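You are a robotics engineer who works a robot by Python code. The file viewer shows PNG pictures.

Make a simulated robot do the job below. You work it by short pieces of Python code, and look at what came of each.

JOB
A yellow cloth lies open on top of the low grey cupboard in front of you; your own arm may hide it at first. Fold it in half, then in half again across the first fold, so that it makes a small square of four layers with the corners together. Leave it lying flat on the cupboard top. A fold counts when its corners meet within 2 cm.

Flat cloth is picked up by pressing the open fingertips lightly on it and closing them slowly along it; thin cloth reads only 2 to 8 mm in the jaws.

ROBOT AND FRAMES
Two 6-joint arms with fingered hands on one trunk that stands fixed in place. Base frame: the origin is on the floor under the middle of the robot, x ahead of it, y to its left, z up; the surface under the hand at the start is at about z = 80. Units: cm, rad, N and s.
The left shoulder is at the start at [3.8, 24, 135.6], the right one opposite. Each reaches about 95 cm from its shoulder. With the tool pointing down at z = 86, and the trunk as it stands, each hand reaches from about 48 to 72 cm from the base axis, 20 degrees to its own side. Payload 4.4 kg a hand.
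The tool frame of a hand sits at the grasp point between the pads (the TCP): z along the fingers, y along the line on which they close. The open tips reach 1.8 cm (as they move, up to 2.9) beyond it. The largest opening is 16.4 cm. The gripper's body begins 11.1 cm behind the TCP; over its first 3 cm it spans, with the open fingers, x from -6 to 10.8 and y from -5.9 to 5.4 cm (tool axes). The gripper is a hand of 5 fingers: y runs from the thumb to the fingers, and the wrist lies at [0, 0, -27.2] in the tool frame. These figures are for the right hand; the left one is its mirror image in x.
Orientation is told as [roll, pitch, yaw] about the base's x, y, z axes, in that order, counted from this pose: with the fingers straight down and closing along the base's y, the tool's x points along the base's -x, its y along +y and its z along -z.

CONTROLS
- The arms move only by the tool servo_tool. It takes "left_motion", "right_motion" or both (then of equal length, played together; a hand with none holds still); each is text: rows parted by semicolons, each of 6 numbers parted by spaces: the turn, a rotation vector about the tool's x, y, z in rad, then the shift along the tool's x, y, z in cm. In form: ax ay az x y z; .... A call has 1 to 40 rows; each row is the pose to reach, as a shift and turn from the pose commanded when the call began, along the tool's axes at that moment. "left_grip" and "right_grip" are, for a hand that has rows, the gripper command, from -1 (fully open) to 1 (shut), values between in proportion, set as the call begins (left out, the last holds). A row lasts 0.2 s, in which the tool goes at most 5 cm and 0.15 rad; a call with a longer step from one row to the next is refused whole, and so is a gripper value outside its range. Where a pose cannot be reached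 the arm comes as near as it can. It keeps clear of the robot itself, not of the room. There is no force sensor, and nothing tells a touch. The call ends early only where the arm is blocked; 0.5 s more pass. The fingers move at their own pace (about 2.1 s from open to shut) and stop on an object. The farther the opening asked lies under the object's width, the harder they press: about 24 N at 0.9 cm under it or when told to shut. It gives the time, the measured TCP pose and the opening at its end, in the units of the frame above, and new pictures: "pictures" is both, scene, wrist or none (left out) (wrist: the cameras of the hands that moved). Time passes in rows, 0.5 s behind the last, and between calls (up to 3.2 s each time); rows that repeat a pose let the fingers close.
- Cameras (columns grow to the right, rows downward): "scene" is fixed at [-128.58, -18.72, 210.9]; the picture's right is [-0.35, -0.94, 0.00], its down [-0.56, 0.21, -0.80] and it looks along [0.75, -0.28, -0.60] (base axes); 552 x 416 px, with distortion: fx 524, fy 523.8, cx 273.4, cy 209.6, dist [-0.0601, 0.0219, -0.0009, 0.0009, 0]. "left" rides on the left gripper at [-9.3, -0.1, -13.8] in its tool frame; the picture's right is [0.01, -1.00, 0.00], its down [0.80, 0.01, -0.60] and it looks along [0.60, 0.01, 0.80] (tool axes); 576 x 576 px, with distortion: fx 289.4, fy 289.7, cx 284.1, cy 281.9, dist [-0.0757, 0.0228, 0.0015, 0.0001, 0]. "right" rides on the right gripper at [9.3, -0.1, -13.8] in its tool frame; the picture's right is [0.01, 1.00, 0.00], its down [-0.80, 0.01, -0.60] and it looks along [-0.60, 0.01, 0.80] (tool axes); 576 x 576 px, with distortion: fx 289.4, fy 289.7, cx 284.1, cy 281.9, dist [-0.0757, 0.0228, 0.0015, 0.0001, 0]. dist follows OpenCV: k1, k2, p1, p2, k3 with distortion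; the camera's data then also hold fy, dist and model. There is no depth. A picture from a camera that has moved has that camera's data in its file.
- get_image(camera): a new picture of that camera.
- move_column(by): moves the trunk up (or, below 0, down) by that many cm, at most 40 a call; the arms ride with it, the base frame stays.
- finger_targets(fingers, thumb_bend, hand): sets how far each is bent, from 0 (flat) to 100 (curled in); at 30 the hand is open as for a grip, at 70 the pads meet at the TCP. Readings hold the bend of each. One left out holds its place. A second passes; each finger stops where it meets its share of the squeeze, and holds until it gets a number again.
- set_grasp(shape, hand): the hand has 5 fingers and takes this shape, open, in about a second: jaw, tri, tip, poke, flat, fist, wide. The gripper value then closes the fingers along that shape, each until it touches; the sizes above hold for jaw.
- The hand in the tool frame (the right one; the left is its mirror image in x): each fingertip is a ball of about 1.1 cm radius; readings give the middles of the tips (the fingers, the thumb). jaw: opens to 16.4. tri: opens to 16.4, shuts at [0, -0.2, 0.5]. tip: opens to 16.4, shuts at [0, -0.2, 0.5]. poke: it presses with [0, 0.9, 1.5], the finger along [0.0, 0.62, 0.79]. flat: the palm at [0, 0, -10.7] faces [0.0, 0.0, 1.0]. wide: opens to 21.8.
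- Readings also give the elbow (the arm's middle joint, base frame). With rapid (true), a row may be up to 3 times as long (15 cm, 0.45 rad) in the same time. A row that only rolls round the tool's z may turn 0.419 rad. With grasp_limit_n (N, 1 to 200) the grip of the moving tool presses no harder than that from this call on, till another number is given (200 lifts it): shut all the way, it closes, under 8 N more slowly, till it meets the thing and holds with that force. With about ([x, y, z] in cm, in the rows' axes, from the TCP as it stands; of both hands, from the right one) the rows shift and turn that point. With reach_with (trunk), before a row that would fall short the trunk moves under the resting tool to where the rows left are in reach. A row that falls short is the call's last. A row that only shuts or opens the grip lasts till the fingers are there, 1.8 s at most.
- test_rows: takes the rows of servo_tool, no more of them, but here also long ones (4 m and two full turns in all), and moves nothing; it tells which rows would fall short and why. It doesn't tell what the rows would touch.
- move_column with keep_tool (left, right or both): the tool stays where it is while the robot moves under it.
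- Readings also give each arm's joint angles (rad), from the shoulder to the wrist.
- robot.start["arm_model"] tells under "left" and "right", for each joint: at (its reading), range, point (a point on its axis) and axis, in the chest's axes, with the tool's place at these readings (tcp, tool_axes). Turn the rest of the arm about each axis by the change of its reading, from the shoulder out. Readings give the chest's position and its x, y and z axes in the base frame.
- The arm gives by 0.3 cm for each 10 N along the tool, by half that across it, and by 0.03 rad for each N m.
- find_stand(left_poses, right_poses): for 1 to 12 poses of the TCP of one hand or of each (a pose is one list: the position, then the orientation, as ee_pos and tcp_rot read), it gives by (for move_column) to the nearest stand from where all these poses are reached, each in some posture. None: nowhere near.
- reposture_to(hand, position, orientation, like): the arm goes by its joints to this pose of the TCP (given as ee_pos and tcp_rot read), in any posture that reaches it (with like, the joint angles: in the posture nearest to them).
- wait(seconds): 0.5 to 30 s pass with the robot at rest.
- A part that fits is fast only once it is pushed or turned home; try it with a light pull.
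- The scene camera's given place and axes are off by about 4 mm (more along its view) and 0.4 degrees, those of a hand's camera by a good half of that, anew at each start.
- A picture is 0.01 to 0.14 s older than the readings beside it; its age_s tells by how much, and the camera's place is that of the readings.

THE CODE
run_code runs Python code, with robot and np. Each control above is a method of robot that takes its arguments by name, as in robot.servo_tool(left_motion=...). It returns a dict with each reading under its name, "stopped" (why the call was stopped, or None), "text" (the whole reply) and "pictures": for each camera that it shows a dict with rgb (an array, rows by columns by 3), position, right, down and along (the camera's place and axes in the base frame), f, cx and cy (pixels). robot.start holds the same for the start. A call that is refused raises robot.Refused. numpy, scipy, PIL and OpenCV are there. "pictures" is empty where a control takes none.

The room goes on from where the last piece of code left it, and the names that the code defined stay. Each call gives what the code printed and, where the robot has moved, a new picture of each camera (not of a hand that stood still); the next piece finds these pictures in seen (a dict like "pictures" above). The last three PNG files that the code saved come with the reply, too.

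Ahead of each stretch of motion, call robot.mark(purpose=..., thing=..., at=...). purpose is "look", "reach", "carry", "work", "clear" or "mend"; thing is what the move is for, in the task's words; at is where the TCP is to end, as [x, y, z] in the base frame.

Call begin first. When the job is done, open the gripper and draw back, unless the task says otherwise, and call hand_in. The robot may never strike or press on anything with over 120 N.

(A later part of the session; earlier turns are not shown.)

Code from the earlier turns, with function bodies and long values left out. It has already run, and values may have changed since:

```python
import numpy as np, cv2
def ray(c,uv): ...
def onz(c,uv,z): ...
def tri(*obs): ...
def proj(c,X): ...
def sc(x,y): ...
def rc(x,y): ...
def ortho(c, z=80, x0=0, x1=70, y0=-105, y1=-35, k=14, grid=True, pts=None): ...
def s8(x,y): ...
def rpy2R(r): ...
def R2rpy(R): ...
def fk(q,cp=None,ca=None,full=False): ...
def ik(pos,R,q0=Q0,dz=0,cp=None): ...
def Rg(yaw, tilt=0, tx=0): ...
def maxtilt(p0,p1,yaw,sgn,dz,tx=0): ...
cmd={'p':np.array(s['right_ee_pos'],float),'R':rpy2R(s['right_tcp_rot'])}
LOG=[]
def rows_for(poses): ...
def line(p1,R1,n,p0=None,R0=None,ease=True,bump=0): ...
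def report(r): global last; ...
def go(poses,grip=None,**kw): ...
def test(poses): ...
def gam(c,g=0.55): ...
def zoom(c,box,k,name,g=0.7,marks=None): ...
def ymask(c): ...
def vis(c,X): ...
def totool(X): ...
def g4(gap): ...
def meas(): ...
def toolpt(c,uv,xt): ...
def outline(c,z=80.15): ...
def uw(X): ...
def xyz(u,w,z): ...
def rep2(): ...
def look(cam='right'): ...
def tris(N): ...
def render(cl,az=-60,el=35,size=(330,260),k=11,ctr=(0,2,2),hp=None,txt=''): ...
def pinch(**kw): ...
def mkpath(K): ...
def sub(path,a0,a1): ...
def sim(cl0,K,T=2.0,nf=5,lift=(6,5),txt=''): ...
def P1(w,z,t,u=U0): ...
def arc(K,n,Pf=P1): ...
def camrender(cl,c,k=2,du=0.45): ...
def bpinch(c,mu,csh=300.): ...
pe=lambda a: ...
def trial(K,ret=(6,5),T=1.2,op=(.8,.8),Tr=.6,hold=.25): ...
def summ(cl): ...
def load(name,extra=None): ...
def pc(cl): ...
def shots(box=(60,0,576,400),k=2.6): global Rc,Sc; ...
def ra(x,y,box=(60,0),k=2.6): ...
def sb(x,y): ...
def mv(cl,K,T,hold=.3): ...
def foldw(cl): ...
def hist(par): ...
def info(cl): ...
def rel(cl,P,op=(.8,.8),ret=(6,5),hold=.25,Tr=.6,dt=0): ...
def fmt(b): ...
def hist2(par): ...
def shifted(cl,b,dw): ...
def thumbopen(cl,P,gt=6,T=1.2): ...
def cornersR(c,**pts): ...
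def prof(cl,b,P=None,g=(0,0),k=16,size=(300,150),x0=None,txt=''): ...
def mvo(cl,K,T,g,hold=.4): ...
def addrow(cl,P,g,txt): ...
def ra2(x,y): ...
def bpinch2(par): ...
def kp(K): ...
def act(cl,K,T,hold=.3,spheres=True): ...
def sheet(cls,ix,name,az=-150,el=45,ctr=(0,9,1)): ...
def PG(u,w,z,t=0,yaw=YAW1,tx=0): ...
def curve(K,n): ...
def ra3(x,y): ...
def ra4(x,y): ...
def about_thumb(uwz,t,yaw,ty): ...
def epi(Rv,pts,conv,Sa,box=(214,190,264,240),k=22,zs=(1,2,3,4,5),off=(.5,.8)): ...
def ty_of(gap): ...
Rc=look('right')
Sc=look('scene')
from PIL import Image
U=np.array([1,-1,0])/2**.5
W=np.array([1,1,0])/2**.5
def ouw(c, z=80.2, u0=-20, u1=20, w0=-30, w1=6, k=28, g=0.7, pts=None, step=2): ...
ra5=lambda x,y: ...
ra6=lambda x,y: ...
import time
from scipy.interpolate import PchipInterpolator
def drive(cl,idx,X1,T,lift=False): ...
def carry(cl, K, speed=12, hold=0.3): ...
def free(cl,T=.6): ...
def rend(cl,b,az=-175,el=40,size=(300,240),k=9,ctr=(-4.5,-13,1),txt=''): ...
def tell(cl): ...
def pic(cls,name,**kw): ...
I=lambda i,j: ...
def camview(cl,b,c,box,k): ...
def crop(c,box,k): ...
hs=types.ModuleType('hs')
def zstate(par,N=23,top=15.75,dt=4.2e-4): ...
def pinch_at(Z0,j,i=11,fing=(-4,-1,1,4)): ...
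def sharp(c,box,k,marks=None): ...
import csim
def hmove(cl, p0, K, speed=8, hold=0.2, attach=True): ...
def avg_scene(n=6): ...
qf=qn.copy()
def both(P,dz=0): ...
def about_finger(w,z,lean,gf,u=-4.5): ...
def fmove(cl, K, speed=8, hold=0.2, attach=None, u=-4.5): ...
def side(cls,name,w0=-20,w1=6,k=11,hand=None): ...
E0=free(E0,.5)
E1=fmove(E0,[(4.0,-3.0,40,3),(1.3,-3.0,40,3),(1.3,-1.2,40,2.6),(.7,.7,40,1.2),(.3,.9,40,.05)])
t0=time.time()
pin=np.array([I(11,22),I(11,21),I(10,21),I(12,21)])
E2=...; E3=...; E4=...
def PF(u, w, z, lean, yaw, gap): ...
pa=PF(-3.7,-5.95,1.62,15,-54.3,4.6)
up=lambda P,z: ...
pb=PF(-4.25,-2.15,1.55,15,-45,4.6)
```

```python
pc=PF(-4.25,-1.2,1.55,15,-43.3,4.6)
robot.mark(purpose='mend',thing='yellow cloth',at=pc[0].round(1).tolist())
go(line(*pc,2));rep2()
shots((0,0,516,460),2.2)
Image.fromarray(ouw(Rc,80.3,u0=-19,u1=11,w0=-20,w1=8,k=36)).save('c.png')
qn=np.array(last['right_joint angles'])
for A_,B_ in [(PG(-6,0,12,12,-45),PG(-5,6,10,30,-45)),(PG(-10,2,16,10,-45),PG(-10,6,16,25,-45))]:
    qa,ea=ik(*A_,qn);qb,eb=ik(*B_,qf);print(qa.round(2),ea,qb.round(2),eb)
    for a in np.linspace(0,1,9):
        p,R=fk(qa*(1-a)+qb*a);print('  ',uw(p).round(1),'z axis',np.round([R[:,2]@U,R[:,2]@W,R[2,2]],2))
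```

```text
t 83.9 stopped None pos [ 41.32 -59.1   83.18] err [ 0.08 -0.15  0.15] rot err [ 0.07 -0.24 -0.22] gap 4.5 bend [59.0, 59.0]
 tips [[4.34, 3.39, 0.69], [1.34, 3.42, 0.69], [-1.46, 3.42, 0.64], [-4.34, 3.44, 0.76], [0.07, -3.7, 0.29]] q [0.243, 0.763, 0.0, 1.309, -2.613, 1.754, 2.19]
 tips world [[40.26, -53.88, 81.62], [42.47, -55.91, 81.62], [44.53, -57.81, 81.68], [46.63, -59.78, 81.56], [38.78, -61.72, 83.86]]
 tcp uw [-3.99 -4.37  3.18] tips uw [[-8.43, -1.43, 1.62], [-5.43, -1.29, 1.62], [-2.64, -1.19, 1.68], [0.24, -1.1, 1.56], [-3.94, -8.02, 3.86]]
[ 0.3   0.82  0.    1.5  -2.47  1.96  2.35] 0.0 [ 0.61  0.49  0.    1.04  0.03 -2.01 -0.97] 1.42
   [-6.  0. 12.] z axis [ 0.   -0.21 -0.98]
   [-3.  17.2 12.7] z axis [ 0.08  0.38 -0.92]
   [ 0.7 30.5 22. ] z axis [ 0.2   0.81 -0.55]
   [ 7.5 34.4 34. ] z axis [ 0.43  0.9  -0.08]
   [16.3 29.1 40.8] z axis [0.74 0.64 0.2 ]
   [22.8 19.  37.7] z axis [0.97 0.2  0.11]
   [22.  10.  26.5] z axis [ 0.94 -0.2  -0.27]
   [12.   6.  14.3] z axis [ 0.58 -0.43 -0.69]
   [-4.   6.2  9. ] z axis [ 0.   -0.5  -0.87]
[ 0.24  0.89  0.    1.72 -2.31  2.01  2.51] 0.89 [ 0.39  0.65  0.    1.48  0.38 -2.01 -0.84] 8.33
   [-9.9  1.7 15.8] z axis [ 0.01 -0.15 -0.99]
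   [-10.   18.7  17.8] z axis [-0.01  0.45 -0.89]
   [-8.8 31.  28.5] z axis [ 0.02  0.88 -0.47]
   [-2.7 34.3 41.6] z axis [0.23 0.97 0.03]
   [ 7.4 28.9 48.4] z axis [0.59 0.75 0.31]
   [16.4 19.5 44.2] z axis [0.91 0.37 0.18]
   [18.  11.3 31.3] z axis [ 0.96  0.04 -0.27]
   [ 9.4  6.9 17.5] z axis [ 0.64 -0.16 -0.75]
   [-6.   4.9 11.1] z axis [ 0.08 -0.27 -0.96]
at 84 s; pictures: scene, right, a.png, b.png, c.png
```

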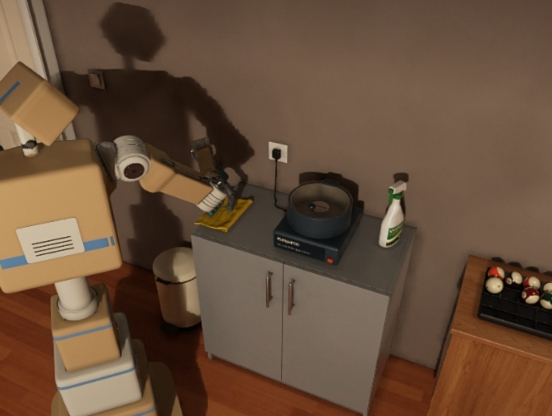

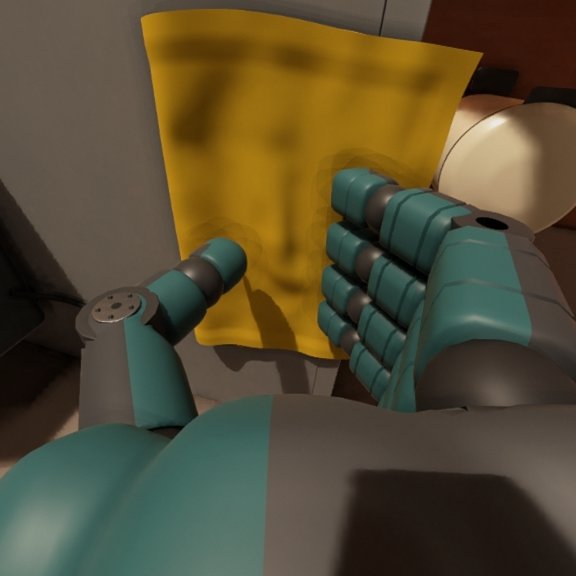

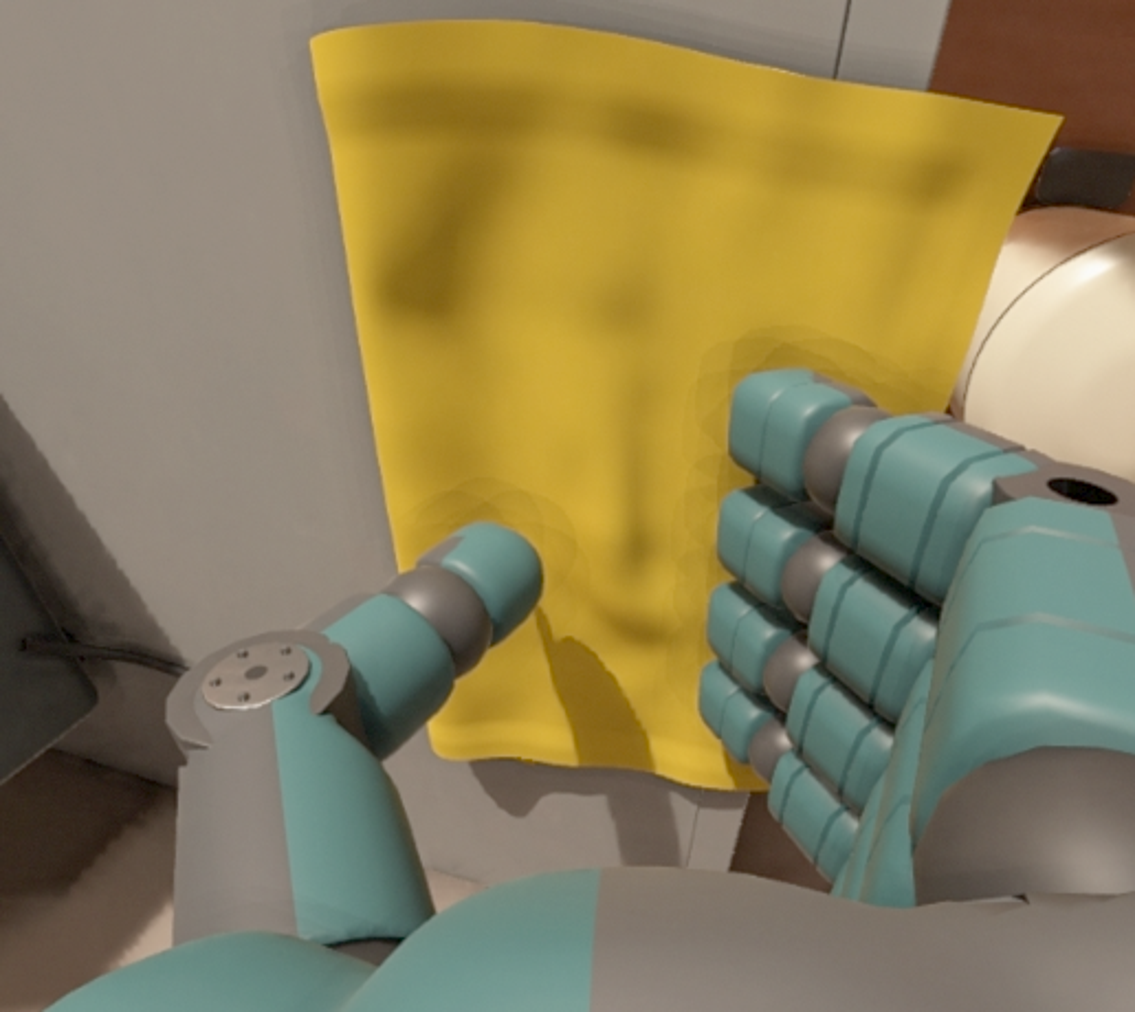

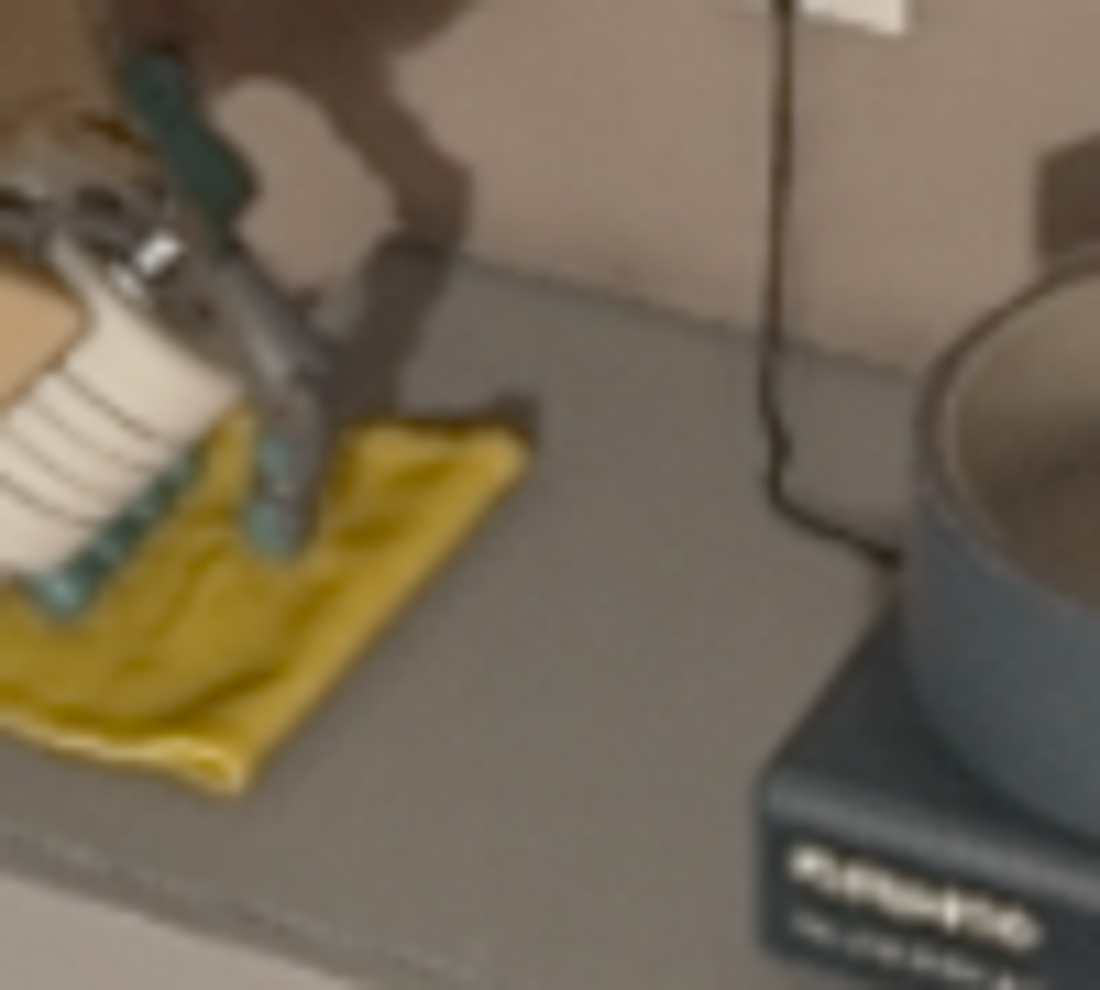

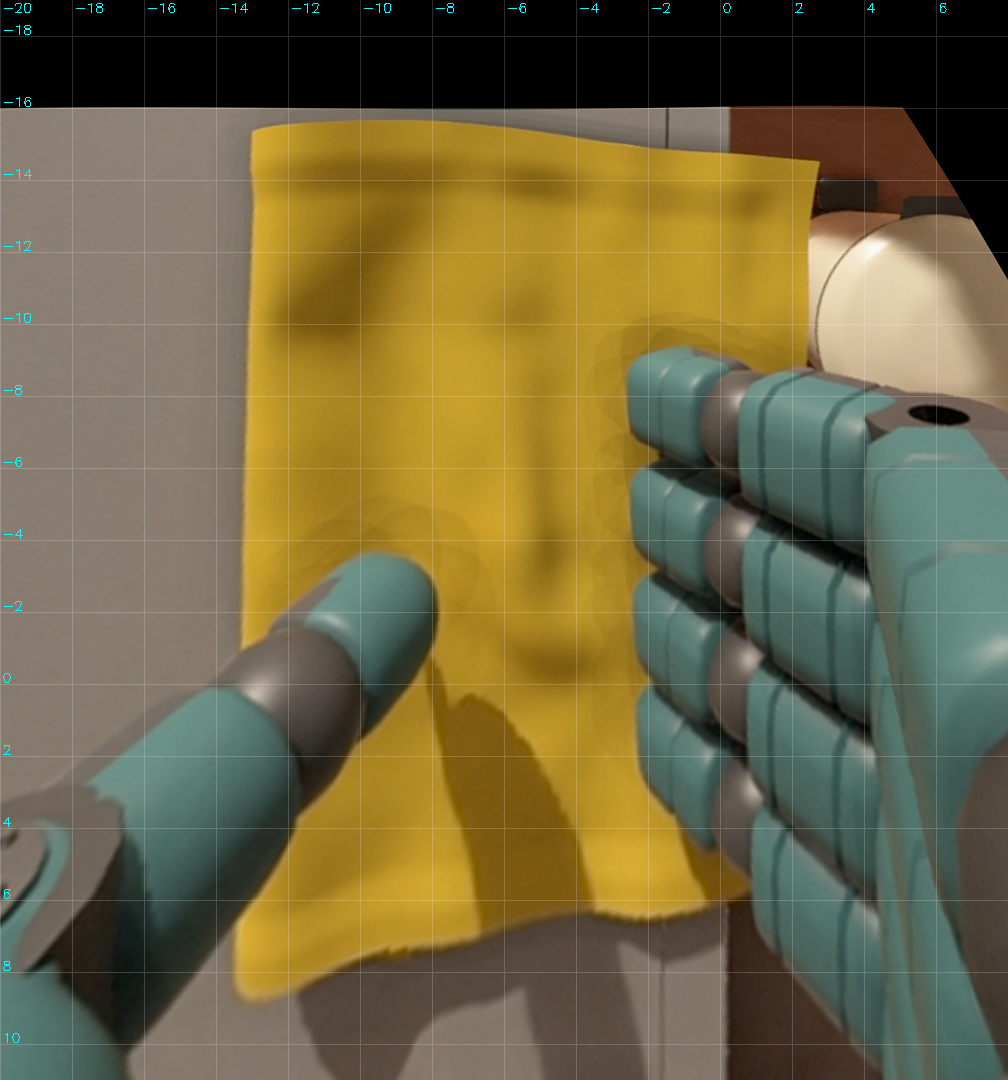

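```python
R84=Rc;S84=Sc
def maxlean(w,z,u=-4.3,yaw=-45,gap=0,tx=0,dz=0):
    best=None
    for l in range(0,50,1):
        R=Rg(yaw,-l,tx);p=xyz(u,w,z)-R@np.array([0,gap/2+1.1,.62]);q,e=ik(p,R,qn,dz)
        if e>.02 or q[4]<-2.84 or q[5]>1.99: return best,('q5' if q[4]<-2.83 else 'q6')
        best=l
    return best,''
for (w,z,g) in [(5,-3,8),(1.4,-3,8),(.5,1,0),(-1.3,5.5,0),(-5.5,10.5,0),(-10.5,13,0),(-14,13,0),(-18.3,9.3,0),(-14.5,9,0),(-10.3,6.5,0),(-7.6,2.2,0)]:
    print(w,z,maxlean(w,z,gap=g),' trunk-10',maxlean(w,z,gap=g,dz=-10),' trunk+8',maxlean(w,z,gap=g,dz=8))
```

```text
5 -3 (18, 'q5')  trunk-10 (20, 'q6')  trunk+8 (15, 'q5')
1.4 -3 (21, 'q5')  trunk-10 (22, 'q6')  trunk+8 (17, 'q5')
0.5 1 (20, 'q5')  trunk-10 (16, 'q6')  trunk+8 (16, 'q5')
-1.3 5.5 (23, 'q5')  trunk-10 (12, 'q6')  trunk+8 (19, 'q5')
-5.5 10.5 (21, 'q6')  trunk-10 (13, 'q6')  trunk+8 (25, 'q5')
-10.5 13 (23, 'q6')  trunk-10 (17, 'q6')  trunk+8 (30, 'q5')
-14 13 (27, 'q6')  trunk-10 (21, 'q6')  trunk+8 (32, 'q5')
-18.3 9.3 (38, 'q5')  trunk-10 (28, 'q6')  trunk+8 (33, 'q5')
-14.5 9 (33, 'q6')  trunk-10 (24, 'q6')  trunk+8 (30, 'q5')
-10.3 6.5 (30, 'q5')  trunk-10 (20, 'q6')  trunk+8 (26, 'q5')
-7.6 2.2 (26, 'q5')  trunk-10 (21, 'q6')  trunk+8 (22, 'q5')
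at 84 s; pictures: none, as the robot has not moved
```

```python
ct=dict(Rc);ct.update(position=[9.3,-.1,-13.8],right=[.01,1,0],down=[-.8,.01,-.6],along=[-.6,.01,.8])
def onx(uv,x):
    o,d=ray(ct,uv);return (o+d*(x-o[0])/d[0]).round(1)
for g,tip,ball,hole in [(12,7.15,(441,203),(540,234)),(4.6,3.4,(385,208),(490,223)),(0,.7,(328,203),(432,212))]:
    print(g,'tip y',tip,'DIP',onx(ball,4.6),'PIP',onx(hole,5.7))
for g,tip,ball,cap in [(12,-7.4,(143,271),(81,318)),(4.6,-3.7,(202,275),(116,307)),(0,-2,(229,279),(143,299))]:
    print(g,'thumb y',tip,'ball',onx(ball,.3),'cap',onx(cap,1.6))
```

```text
12 tip y 7.15 DIP [ 4.6  7.1 -1.5] PIP [ 5.7  7.4 -6.6]
4.6 tip y 3.4 DIP [ 4.6  4.3 -2.3] PIP [ 5.7  6.3 -5.9]
0 tip y 0.7 DIP [ 4.6  1.9 -1.8] PIP [ 5.7  4.7 -5.2]
12 thumb y -7.4 ball [ 0.3 -7.7 -0.9] cap [ 1.6 -7.9 -6. ]
4.6 thumb y -3.7 ball [ 0.3 -4.4 -1.2] cap [ 1.6 -6.8 -5.3]
0 thumb y -2 ball [ 0.3 -2.8 -1.6] cap [ 1.6 -5.8 -4.8]
at 84 s; pictures: none, as the robot has not moved
```

```python
for r in LOG:
    b=r['right_bend'];t=np.array(r['right_fingertips'])
    if abs(b[0]-b[1])>6 or b[0]<42: print(r['clock'],b,r['right_finger_gap'],t[:4,1:].mean(0).round(2),t[4,1:])
def hand2(gf,gt):
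    C=[];r=[]
    for x in (4.3,1.4,-1.4,-4.3):
        t=np.array([x,1.15+gf,.62]);k=np.array([x,4.95+gf*.45,-5.3])
        for a in (0,.1,.2,.3,.5,.75,1): C.append(t*(1-a)+k*a);r.append(1.2+.25*a)
    t=np.array([0,-1.45-gt,.3-.5*max(0,gt-8)]);k=np.array([0,-5.5-gt*.4,-4.9])
    for a in (0,.15,.3,.5,.75,1): C.append(t*(1-a)+k*a);r.append(1.4)
    return np.array(C),np.array(r)
hs.hand=hand2
def fmove(cl,K,speed=8,hold=.2,attach=None,u=-4.5):
    # K rows: fingertip centre w,z, lean, finger opening, thumb opening
    cl=cl.take(range(cl.B));K=np.array([list(k)+[k[3]]*(5-len(k)) for k in K],float);d=np.r_[0,np.cumsum(np.linalg.norm(np.diff(K[:,:2],axis=0),axis=1)+.06*abs(np.diff(K[:,2]))+.6*abs(np.diff(K[:,3:],axis=0)).sum(1)+1e-3)]
    f=PchipInterpolator(d/d[-1],K)
    def path(a):
        k=f(.5*a+.5*a*a*(3-2*a));return about_finger(k[0],k[1],k[2],k[3],u),float(k[2]),k[3],k[4]
    if attach is False: cl.ai=None
    elif attach is not None: cl.attach(attach,np.tile(path(0)[0],(cl.B,1)),np.tile(csim.HR(path(0)[1]),(cl.B,1,1)))
    hs.run(cl,[path]*cl.B,d[-1]/speed);hs.run(cl,[lambda a:path(1)]*cl.B,hold);return cl
t0=time.time()
Ea=fmove(E0,[(4.2,-2.4,19,5.5),(2.3,-2.3,19,5.5),(1.3,-.6,19,5.5),(.4,1.2,19,5.5),(.2,1.4,19,.05)],speed=9,hold=.1)
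Eb=fmove(E0,[(4.0,-3.2,19,0,11),(1.3,-3.2,19,0,11),(1.2,-.6,19,0,11),(.4,1.1,19,0,11),(.2,1.3,19,0,.05)],speed=9,hold=.1)
for E in (Ea,Eb): print(E.x[[I(11,j) for j in (22,21,20)],1:].round(1).transpose(2,0,1).reshape(4,-1))
side([Ea,Eb],'a.png');print(time.time()-t0)
```

```text
24.1 [72.0, 64.0] 4.44 [0.5  0.49] [-3.61  0.85]
25.1 [72.0, 40.0] 5.7 [0.5  0.49] [-5.28  0.87]
26.3 [72.0, 38.0] 6.59 [0.5  0.49] [-6.42  0.83]
28.7 [41.0, 41.0] 11.86 [7.12 0.62] [-7.35  0.27]
48.2 [41.0, 41.0] 12.15 [7.12 0.66] [-7.43  0.29]
50.3 [41.0, 41.0] 12.2 [7.12 0.66] [-7.42  0.4 ]
53.6 [41.0, 41.0] 12.18 [7.12 0.66] [-7.5   0.36]
54.5 [41.0, 41.0] 12.18 [7.12 0.66] [-7.5   0.36]
73.4 [69.0, 76.0] 0.87 [1.26 0.51] [-1.11  0.08]
74.6 [69.0, 76.0] 0.87 [1.26 0.51] [-1.11  0.08]
[[-0.6  1.9  0.   2.6 -0.9  2.5]
 [-0.8  1.8 -1.5  1.1 -2.3  0.5]
 [-0.7  2.  -1.3  1.2 -2.   0.6]
 [-0.7  1.8  0.   2.5 -0.9  2.5]]
[[ 0.3  3.  -0.3  2.3 -0.9  1.5]
 [ 0.2  2.9 -0.5  2.2 -1.1  1.4]
 [ 0.3  2.9 -0.4  2.2 -1.1  1.5]
 [ 0.4  2.9 -0.3  2.3 -0.9  1.5]]
45.17663383483887
at 84 s; pictures: a.png
```

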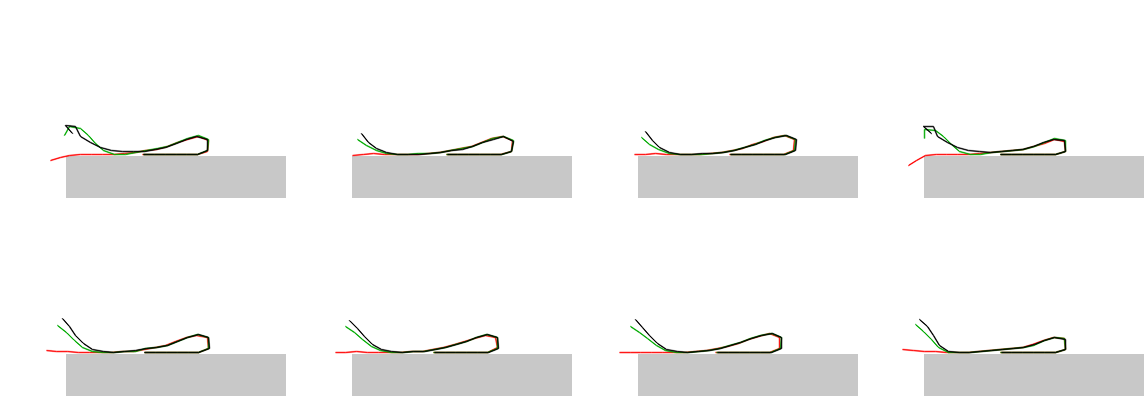

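```python
def PC(u,w,z,lean,yaw=-45,fy=1.1,fz=.62):
    R=Rg(yaw,-lean);return (xyz(u,w,z)-R@np.array([0,fy,fz]),R)
def curveC(K,n):
    K=np.array(K,float);d=np.r_[0,np.cumsum(np.linalg.norm(np.diff(K[:,:3],axis=0),axis=1)+1e-3+.1*np.abs(np.diff(K[:,3:],axis=0)).sum(1))];f=PchipInterpolator(d/d[-1],K)
    return [PC(*f(.5*a+.5*(3*a*a-2*a**3))) for a in np.arange(1,n+1)/n]
def nowC():
    R=cmd['R'];return uw(cmd['p']+R@np.array([0,1.1,.62]))
c0=nowC();print(c0)
ps=curveC([(*c0,15,-43.3),(c0[0],c0[1]+.3,c0[2]+2.2,15,-43.6),(-4.3,1.5,5.6,16,-45),(-4.3,5.2,4.2,16.5,-45)],6)
test(ps)
robot.mark(purpose='reach',thing='yellow cloth',at=ps[-1][0].round(1).tolist())
go(ps);rep2()
r=robot.finger_targets(fingers=70,thumb_bend=14,hand='right');report(r);rep2()
shots((0,0,516,460),2.2)
Image.fromarray(ouw(Rc,80.3,u0=-19,u1=11,w0=-20,w1=8,k=36)).save('c.png')
```

```text
[-4.18 -3.42  2.15]
every row is in reach
right fingertips at the last pose, as now bent (base frame): [[46.3, -47.6, 83.2], [48.4, -49.7, 83.2], [50.3, -51.6, 83.2], [52.4, -53.7, 83.2], [44.6, -55.4, 85.6]]
t 85.5 stopped None pos [ 47.16 -52.82  84.91] err [-0.09 -0.08 -0.2 ] rot err [-0.11 -0.19  0.15] gap 4.62 bend [59.0, 59.0]
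 tips [[4.31, 3.49, 0.6], [1.42, 3.5, 0.61], [-1.46, 3.45, 0.57], [-4.27, 3.51, 0.53], [0.07, -3.7, 0.29]] q [0.412, 0.614, 0.0, 1.251, -2.78, 1.873, 2.246]
 tips world [[46.37, -47.53, 83.33], [48.42, -49.57, 83.33], [50.43, -51.64, 83.4], [52.46, -53.58, 83.43], [44.54, -55.33, 85.68]]
 tcp uw [-4.3   4.2   4.91] tips uw [[-8.6, 7.39, 3.33], [-5.71, 7.39, 3.33], [-2.83, 7.35, 3.4], [-0.02, 7.41, 3.43], [-4.38, 0.57, 5.68]]
t 86.8 stopped None pos [ 47.02 -52.8   84.89] err [-0.23 -0.06 -0.22] rot err [-0.23 -0.35  0.02] gap 8.35 bend [64.0, 41.0]
 tips [[4.26, 2.27, 0.86], [1.42, 2.29, 0.88], [-1.38, 2.28, 0.89], [-4.29, 2.27, 0.89], [-0.03, -6.52, 0.6]] q [0.41, 0.616, 0.0, 1.255, -2.779, 1.871, 2.248]
 tips world [[45.38, -48.43, 83.4], [47.4, -50.42, 83.4], [49.37, -52.41, 83.41], [51.43, -54.47, 83.43], [42.5, -57.37, 86.14]]
 tcp uw [-4.42  4.12  4.89] tips uw [[-8.67, 6.05, 3.4], [-5.83, 6.07, 3.4], [-3.03, 6.06, 3.41], [-0.12, 6.05, 3.43], [-4.39, -2.31, 6.14]]
at 87 s; pictures: scene, right, a.png, b.png, c.png
```

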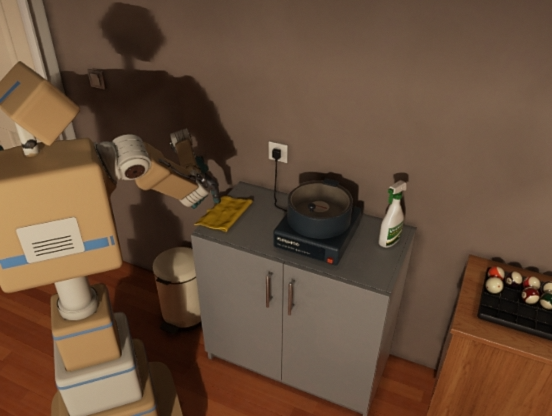

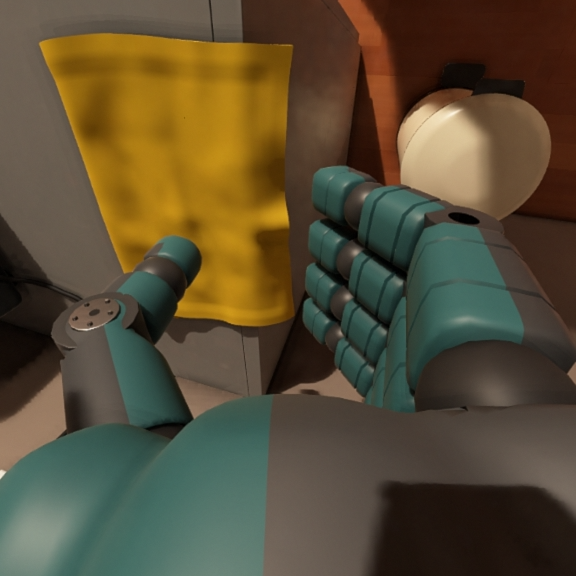

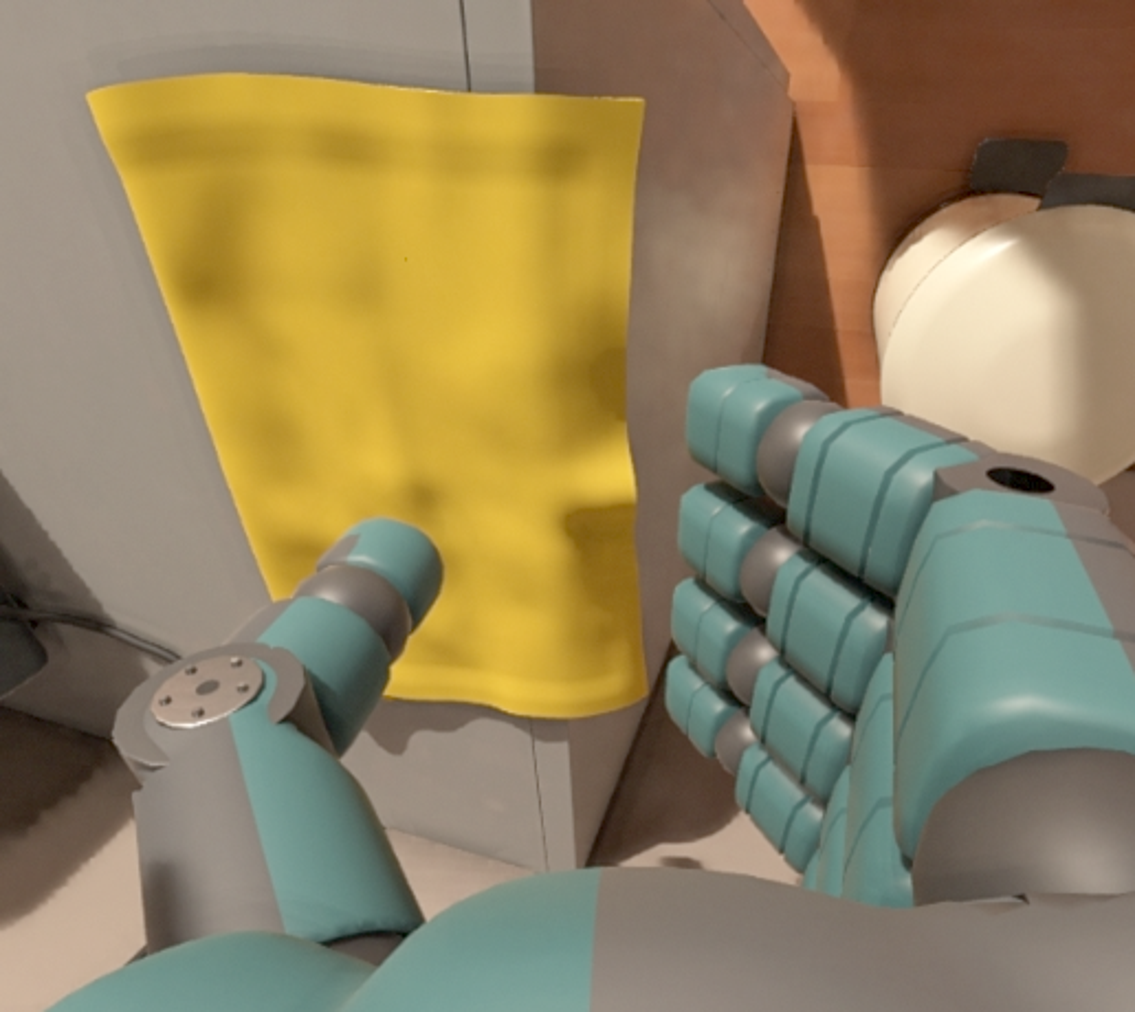

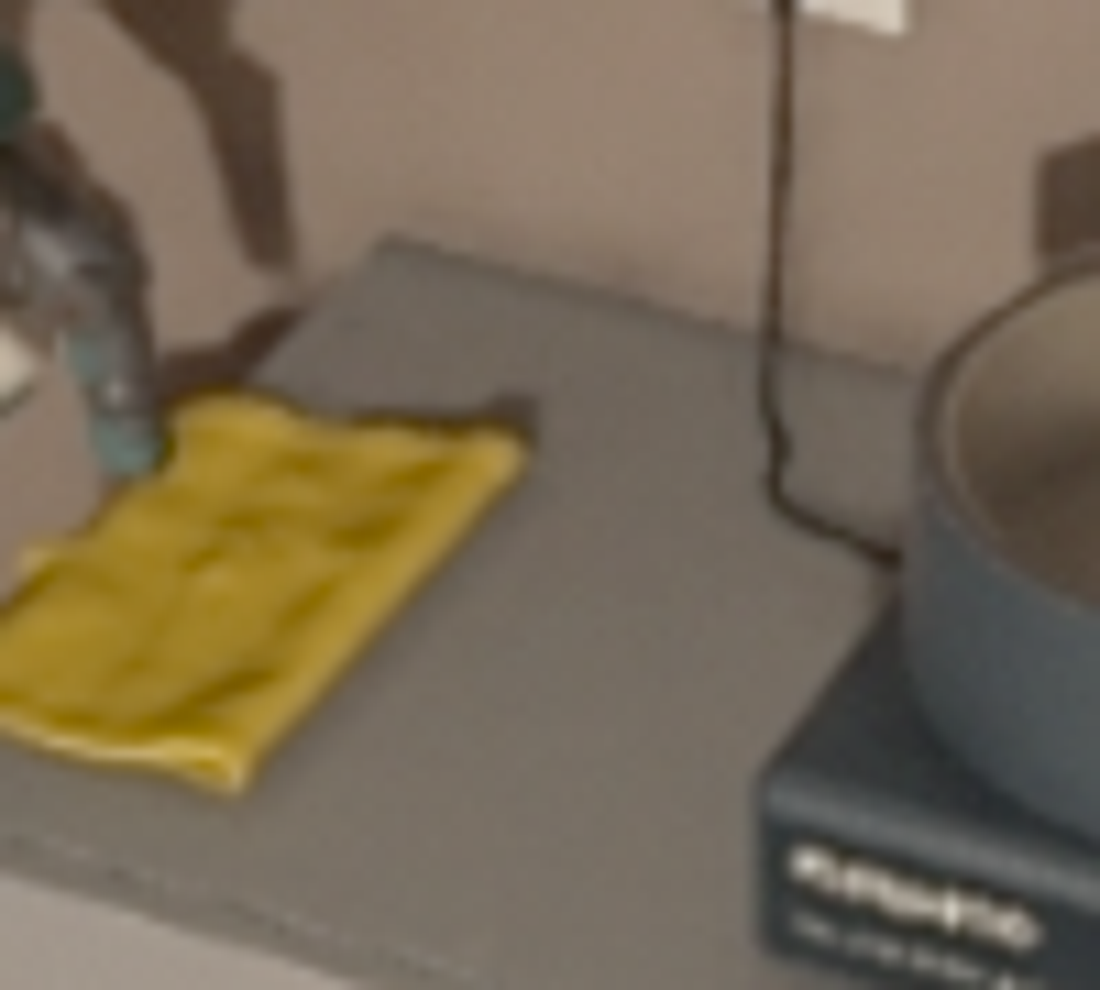

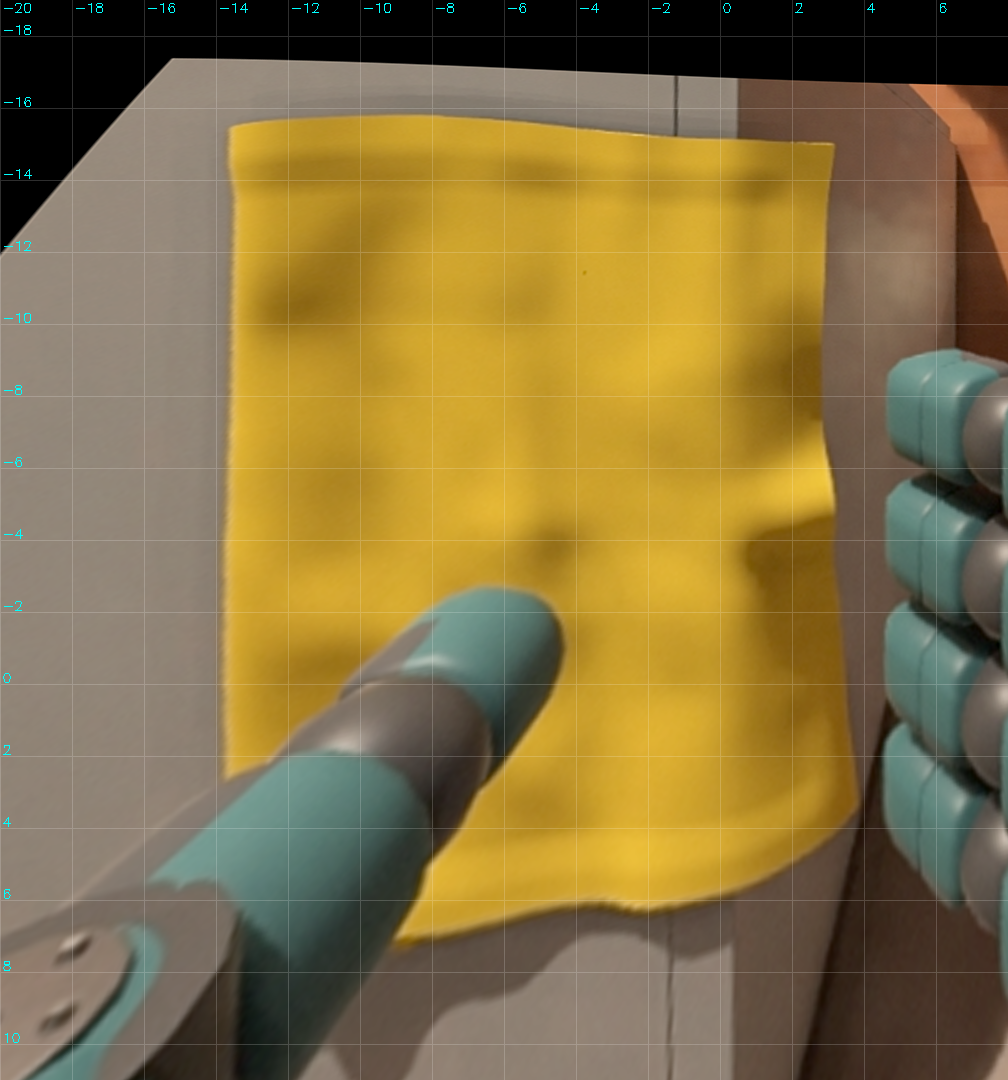

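```python
R87=Rc;S87=Sc
shots((0,0,516,460),2.2)
ra7=lambda x,y: ra(x,y,(0,0),2.2)
X,e=tri((R84,ra7(1062,116)),(R87,ra7(644,99)));print('D',uw(X).round(2),e)
X,e=tri((R84,ra7(313,38)),(R87,ra7(88,95)));print('fold near',uw(X).round(2),e)
for n,a in [('C',(647,693)),('wrinkle',(636,505))]:
    print(n,[uw(onz(R87,ra7(*a),80+z)).round(1).tolist() for z in (-4,-3,-2,-1,0,1)])
Image.fromarray(sharp(Sc,(185,180,260,240),15,[((6.3,2.9,-2.8),'C'),((6.3,0,0),'e'),((-15,0,0),'e')])).save('c.png')
```

```text
D [-14.82   2.94  -0.53] [0.25, 0.25]
fold near [-15.3  -12.     1.54] [0.06, 0.06]
C [[7.5, 2.8, -4.0], [6.6, 3.0, -3.0], [5.6, 3.3, -2.0], [4.6, 3.5, -1.0], [3.6, 3.7, 0.0], [2.7, 4.0, 1.0]]
wrinkle [[-2.4, 2.0, -4.0], [-2.9, 2.3, -3.0], [-3.5, 2.6, -2.0], [-4.0, 2.8, -1.0], [-4.5, 3.1, 0.0], [-5.0, 3.4, 1.0]]
at 87 s; pictures: a.png, b.png, c.png
```

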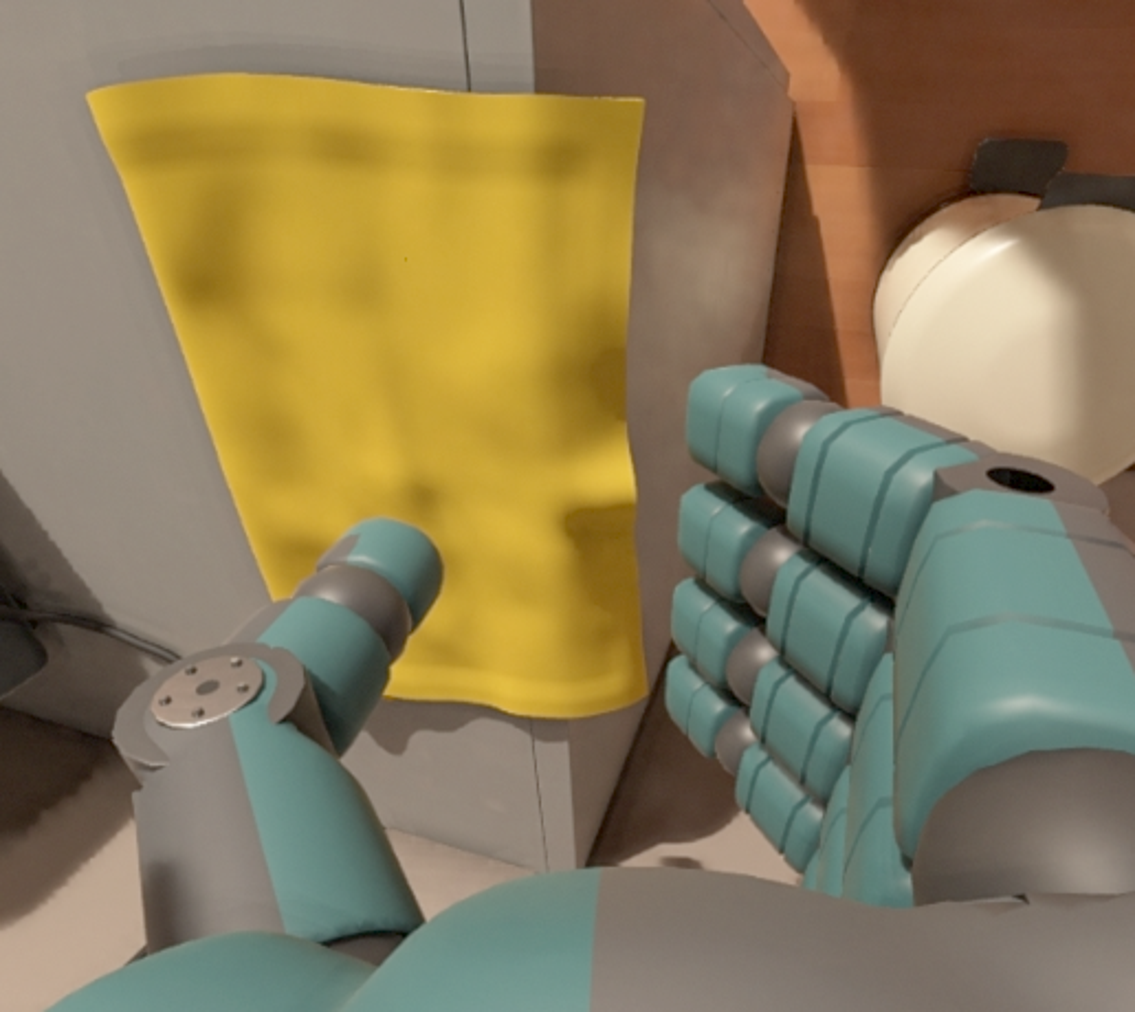

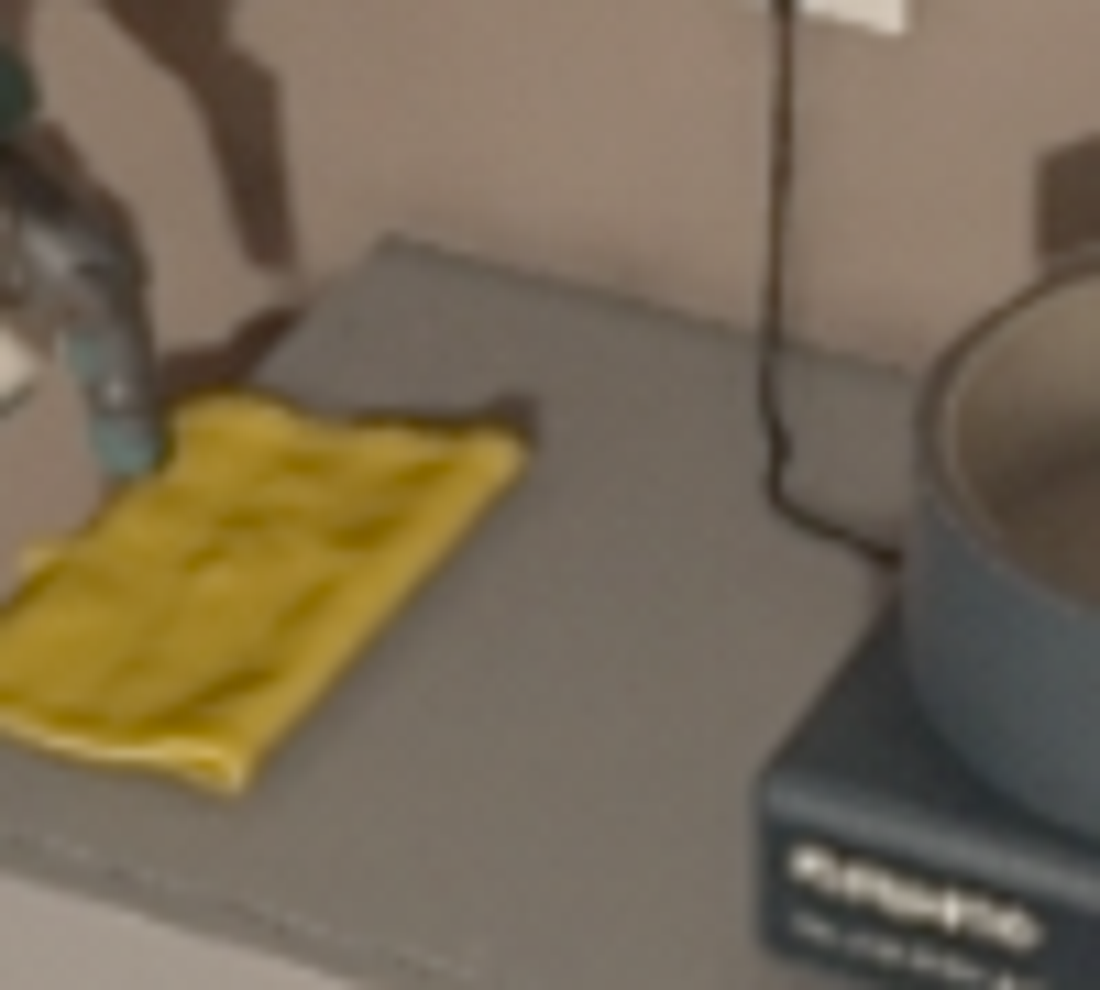

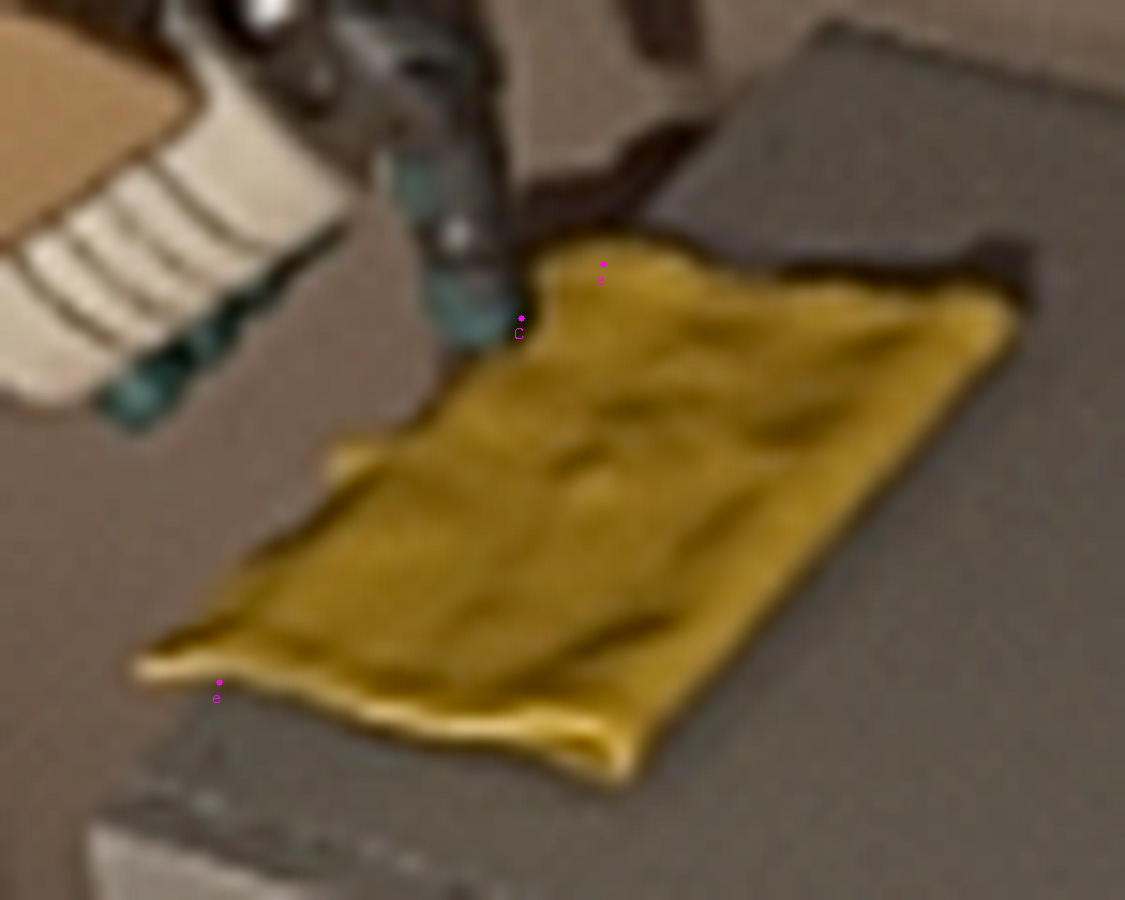

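```python
r=robot.finger_targets(fingers=72,thumb_bend=4,hand='right');report(r);rep2()
```

```text
t 88.1 stopped None pos [ 47.03 -52.8   84.89] err [-0.22 -0.06 -0.22] rot err [-0.23 -0.35  0.02] gap 9.0 bend [72.0, 34.0]
 tips [[4.25, 0.69, 0.41], [1.45, 0.72, 0.36], [-1.36, 0.6, 0.47], [-4.33, 0.68, 0.36], [0.06, -8.92, 0.24]] q [0.41, 0.616, 0.0, 1.255, -2.779, 1.871, 2.248]
 tips world [[44.41, -49.41, 84.28], [46.42, -51.36, 84.33], [48.31, -53.45, 84.28], [50.49, -55.47, 84.38], [40.88, -58.86, 87.16]]
 tcp uw [-4.41  4.12  4.89] tips uw [[-8.66, 4.66, 4.28], [-5.86, 4.71, 4.33], [-3.05, 4.57, 4.28], [-0.08, 4.68, 4.38], [-4.47, -4.51, 7.16]]
at 88 s; pictures: scene, right
```

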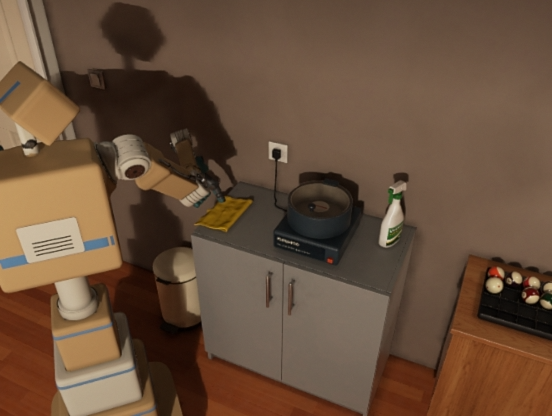

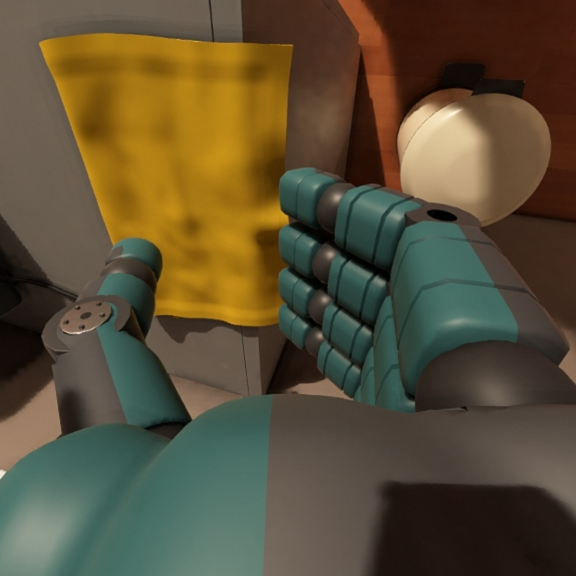

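```python
c0=nowC();print(c0)
ps=curveC([(*c0,16.5,-45),(-4.2,5.5,.8,17.5,-43.5)],6);test(ps)
go(ps);rep2()
shots((0,0,516,460),2.2)
```

```text
[-4.3  5.2  4.2]
every row is in reach
right fingertips at the last pose, as now bent (base frame): [[44.8, -49.4, 80.8], [46.9, -51.3, 80.9], [48.9, -53.3, 80.9], [51.0, -55.3, 80.9], [41.6, -58.9, 83.9]]
t 89.8 stopped None pos [ 47.37 -52.77  81.46] err [-0.19 -0.17 -0.26] rot err [-0.08 -0.33  0.09] gap 11.24 bend [72.0, 0.0]
 tips [[4.25, 0.69, 0.41], [1.45, 0.72, 0.36], [-1.36, 0.6, 0.47], [-4.33, 0.68, 0.36], [-0.05, -11.28, -0.66]] q [0.421, 0.565, 0.0, 1.157, -2.848, 1.789, 2.206]
 tips world [[44.66, -49.46, 80.84], [46.72, -51.35, 80.89], [48.66, -53.4, 80.84], [50.89, -55.36, 80.94], [40.12, -60.45, 85.47]]
 tcp uw [-4.19  4.38  1.46] tips uw [[-8.45, 4.81, 0.84], [-5.65, 4.92, 0.89], [-2.84, 4.85, 0.84], [0.13, 5.04, 0.94], [-3.89, -6.18, 5.47]]
at 90 s; pictures: scene, right, a.png, b.png
```

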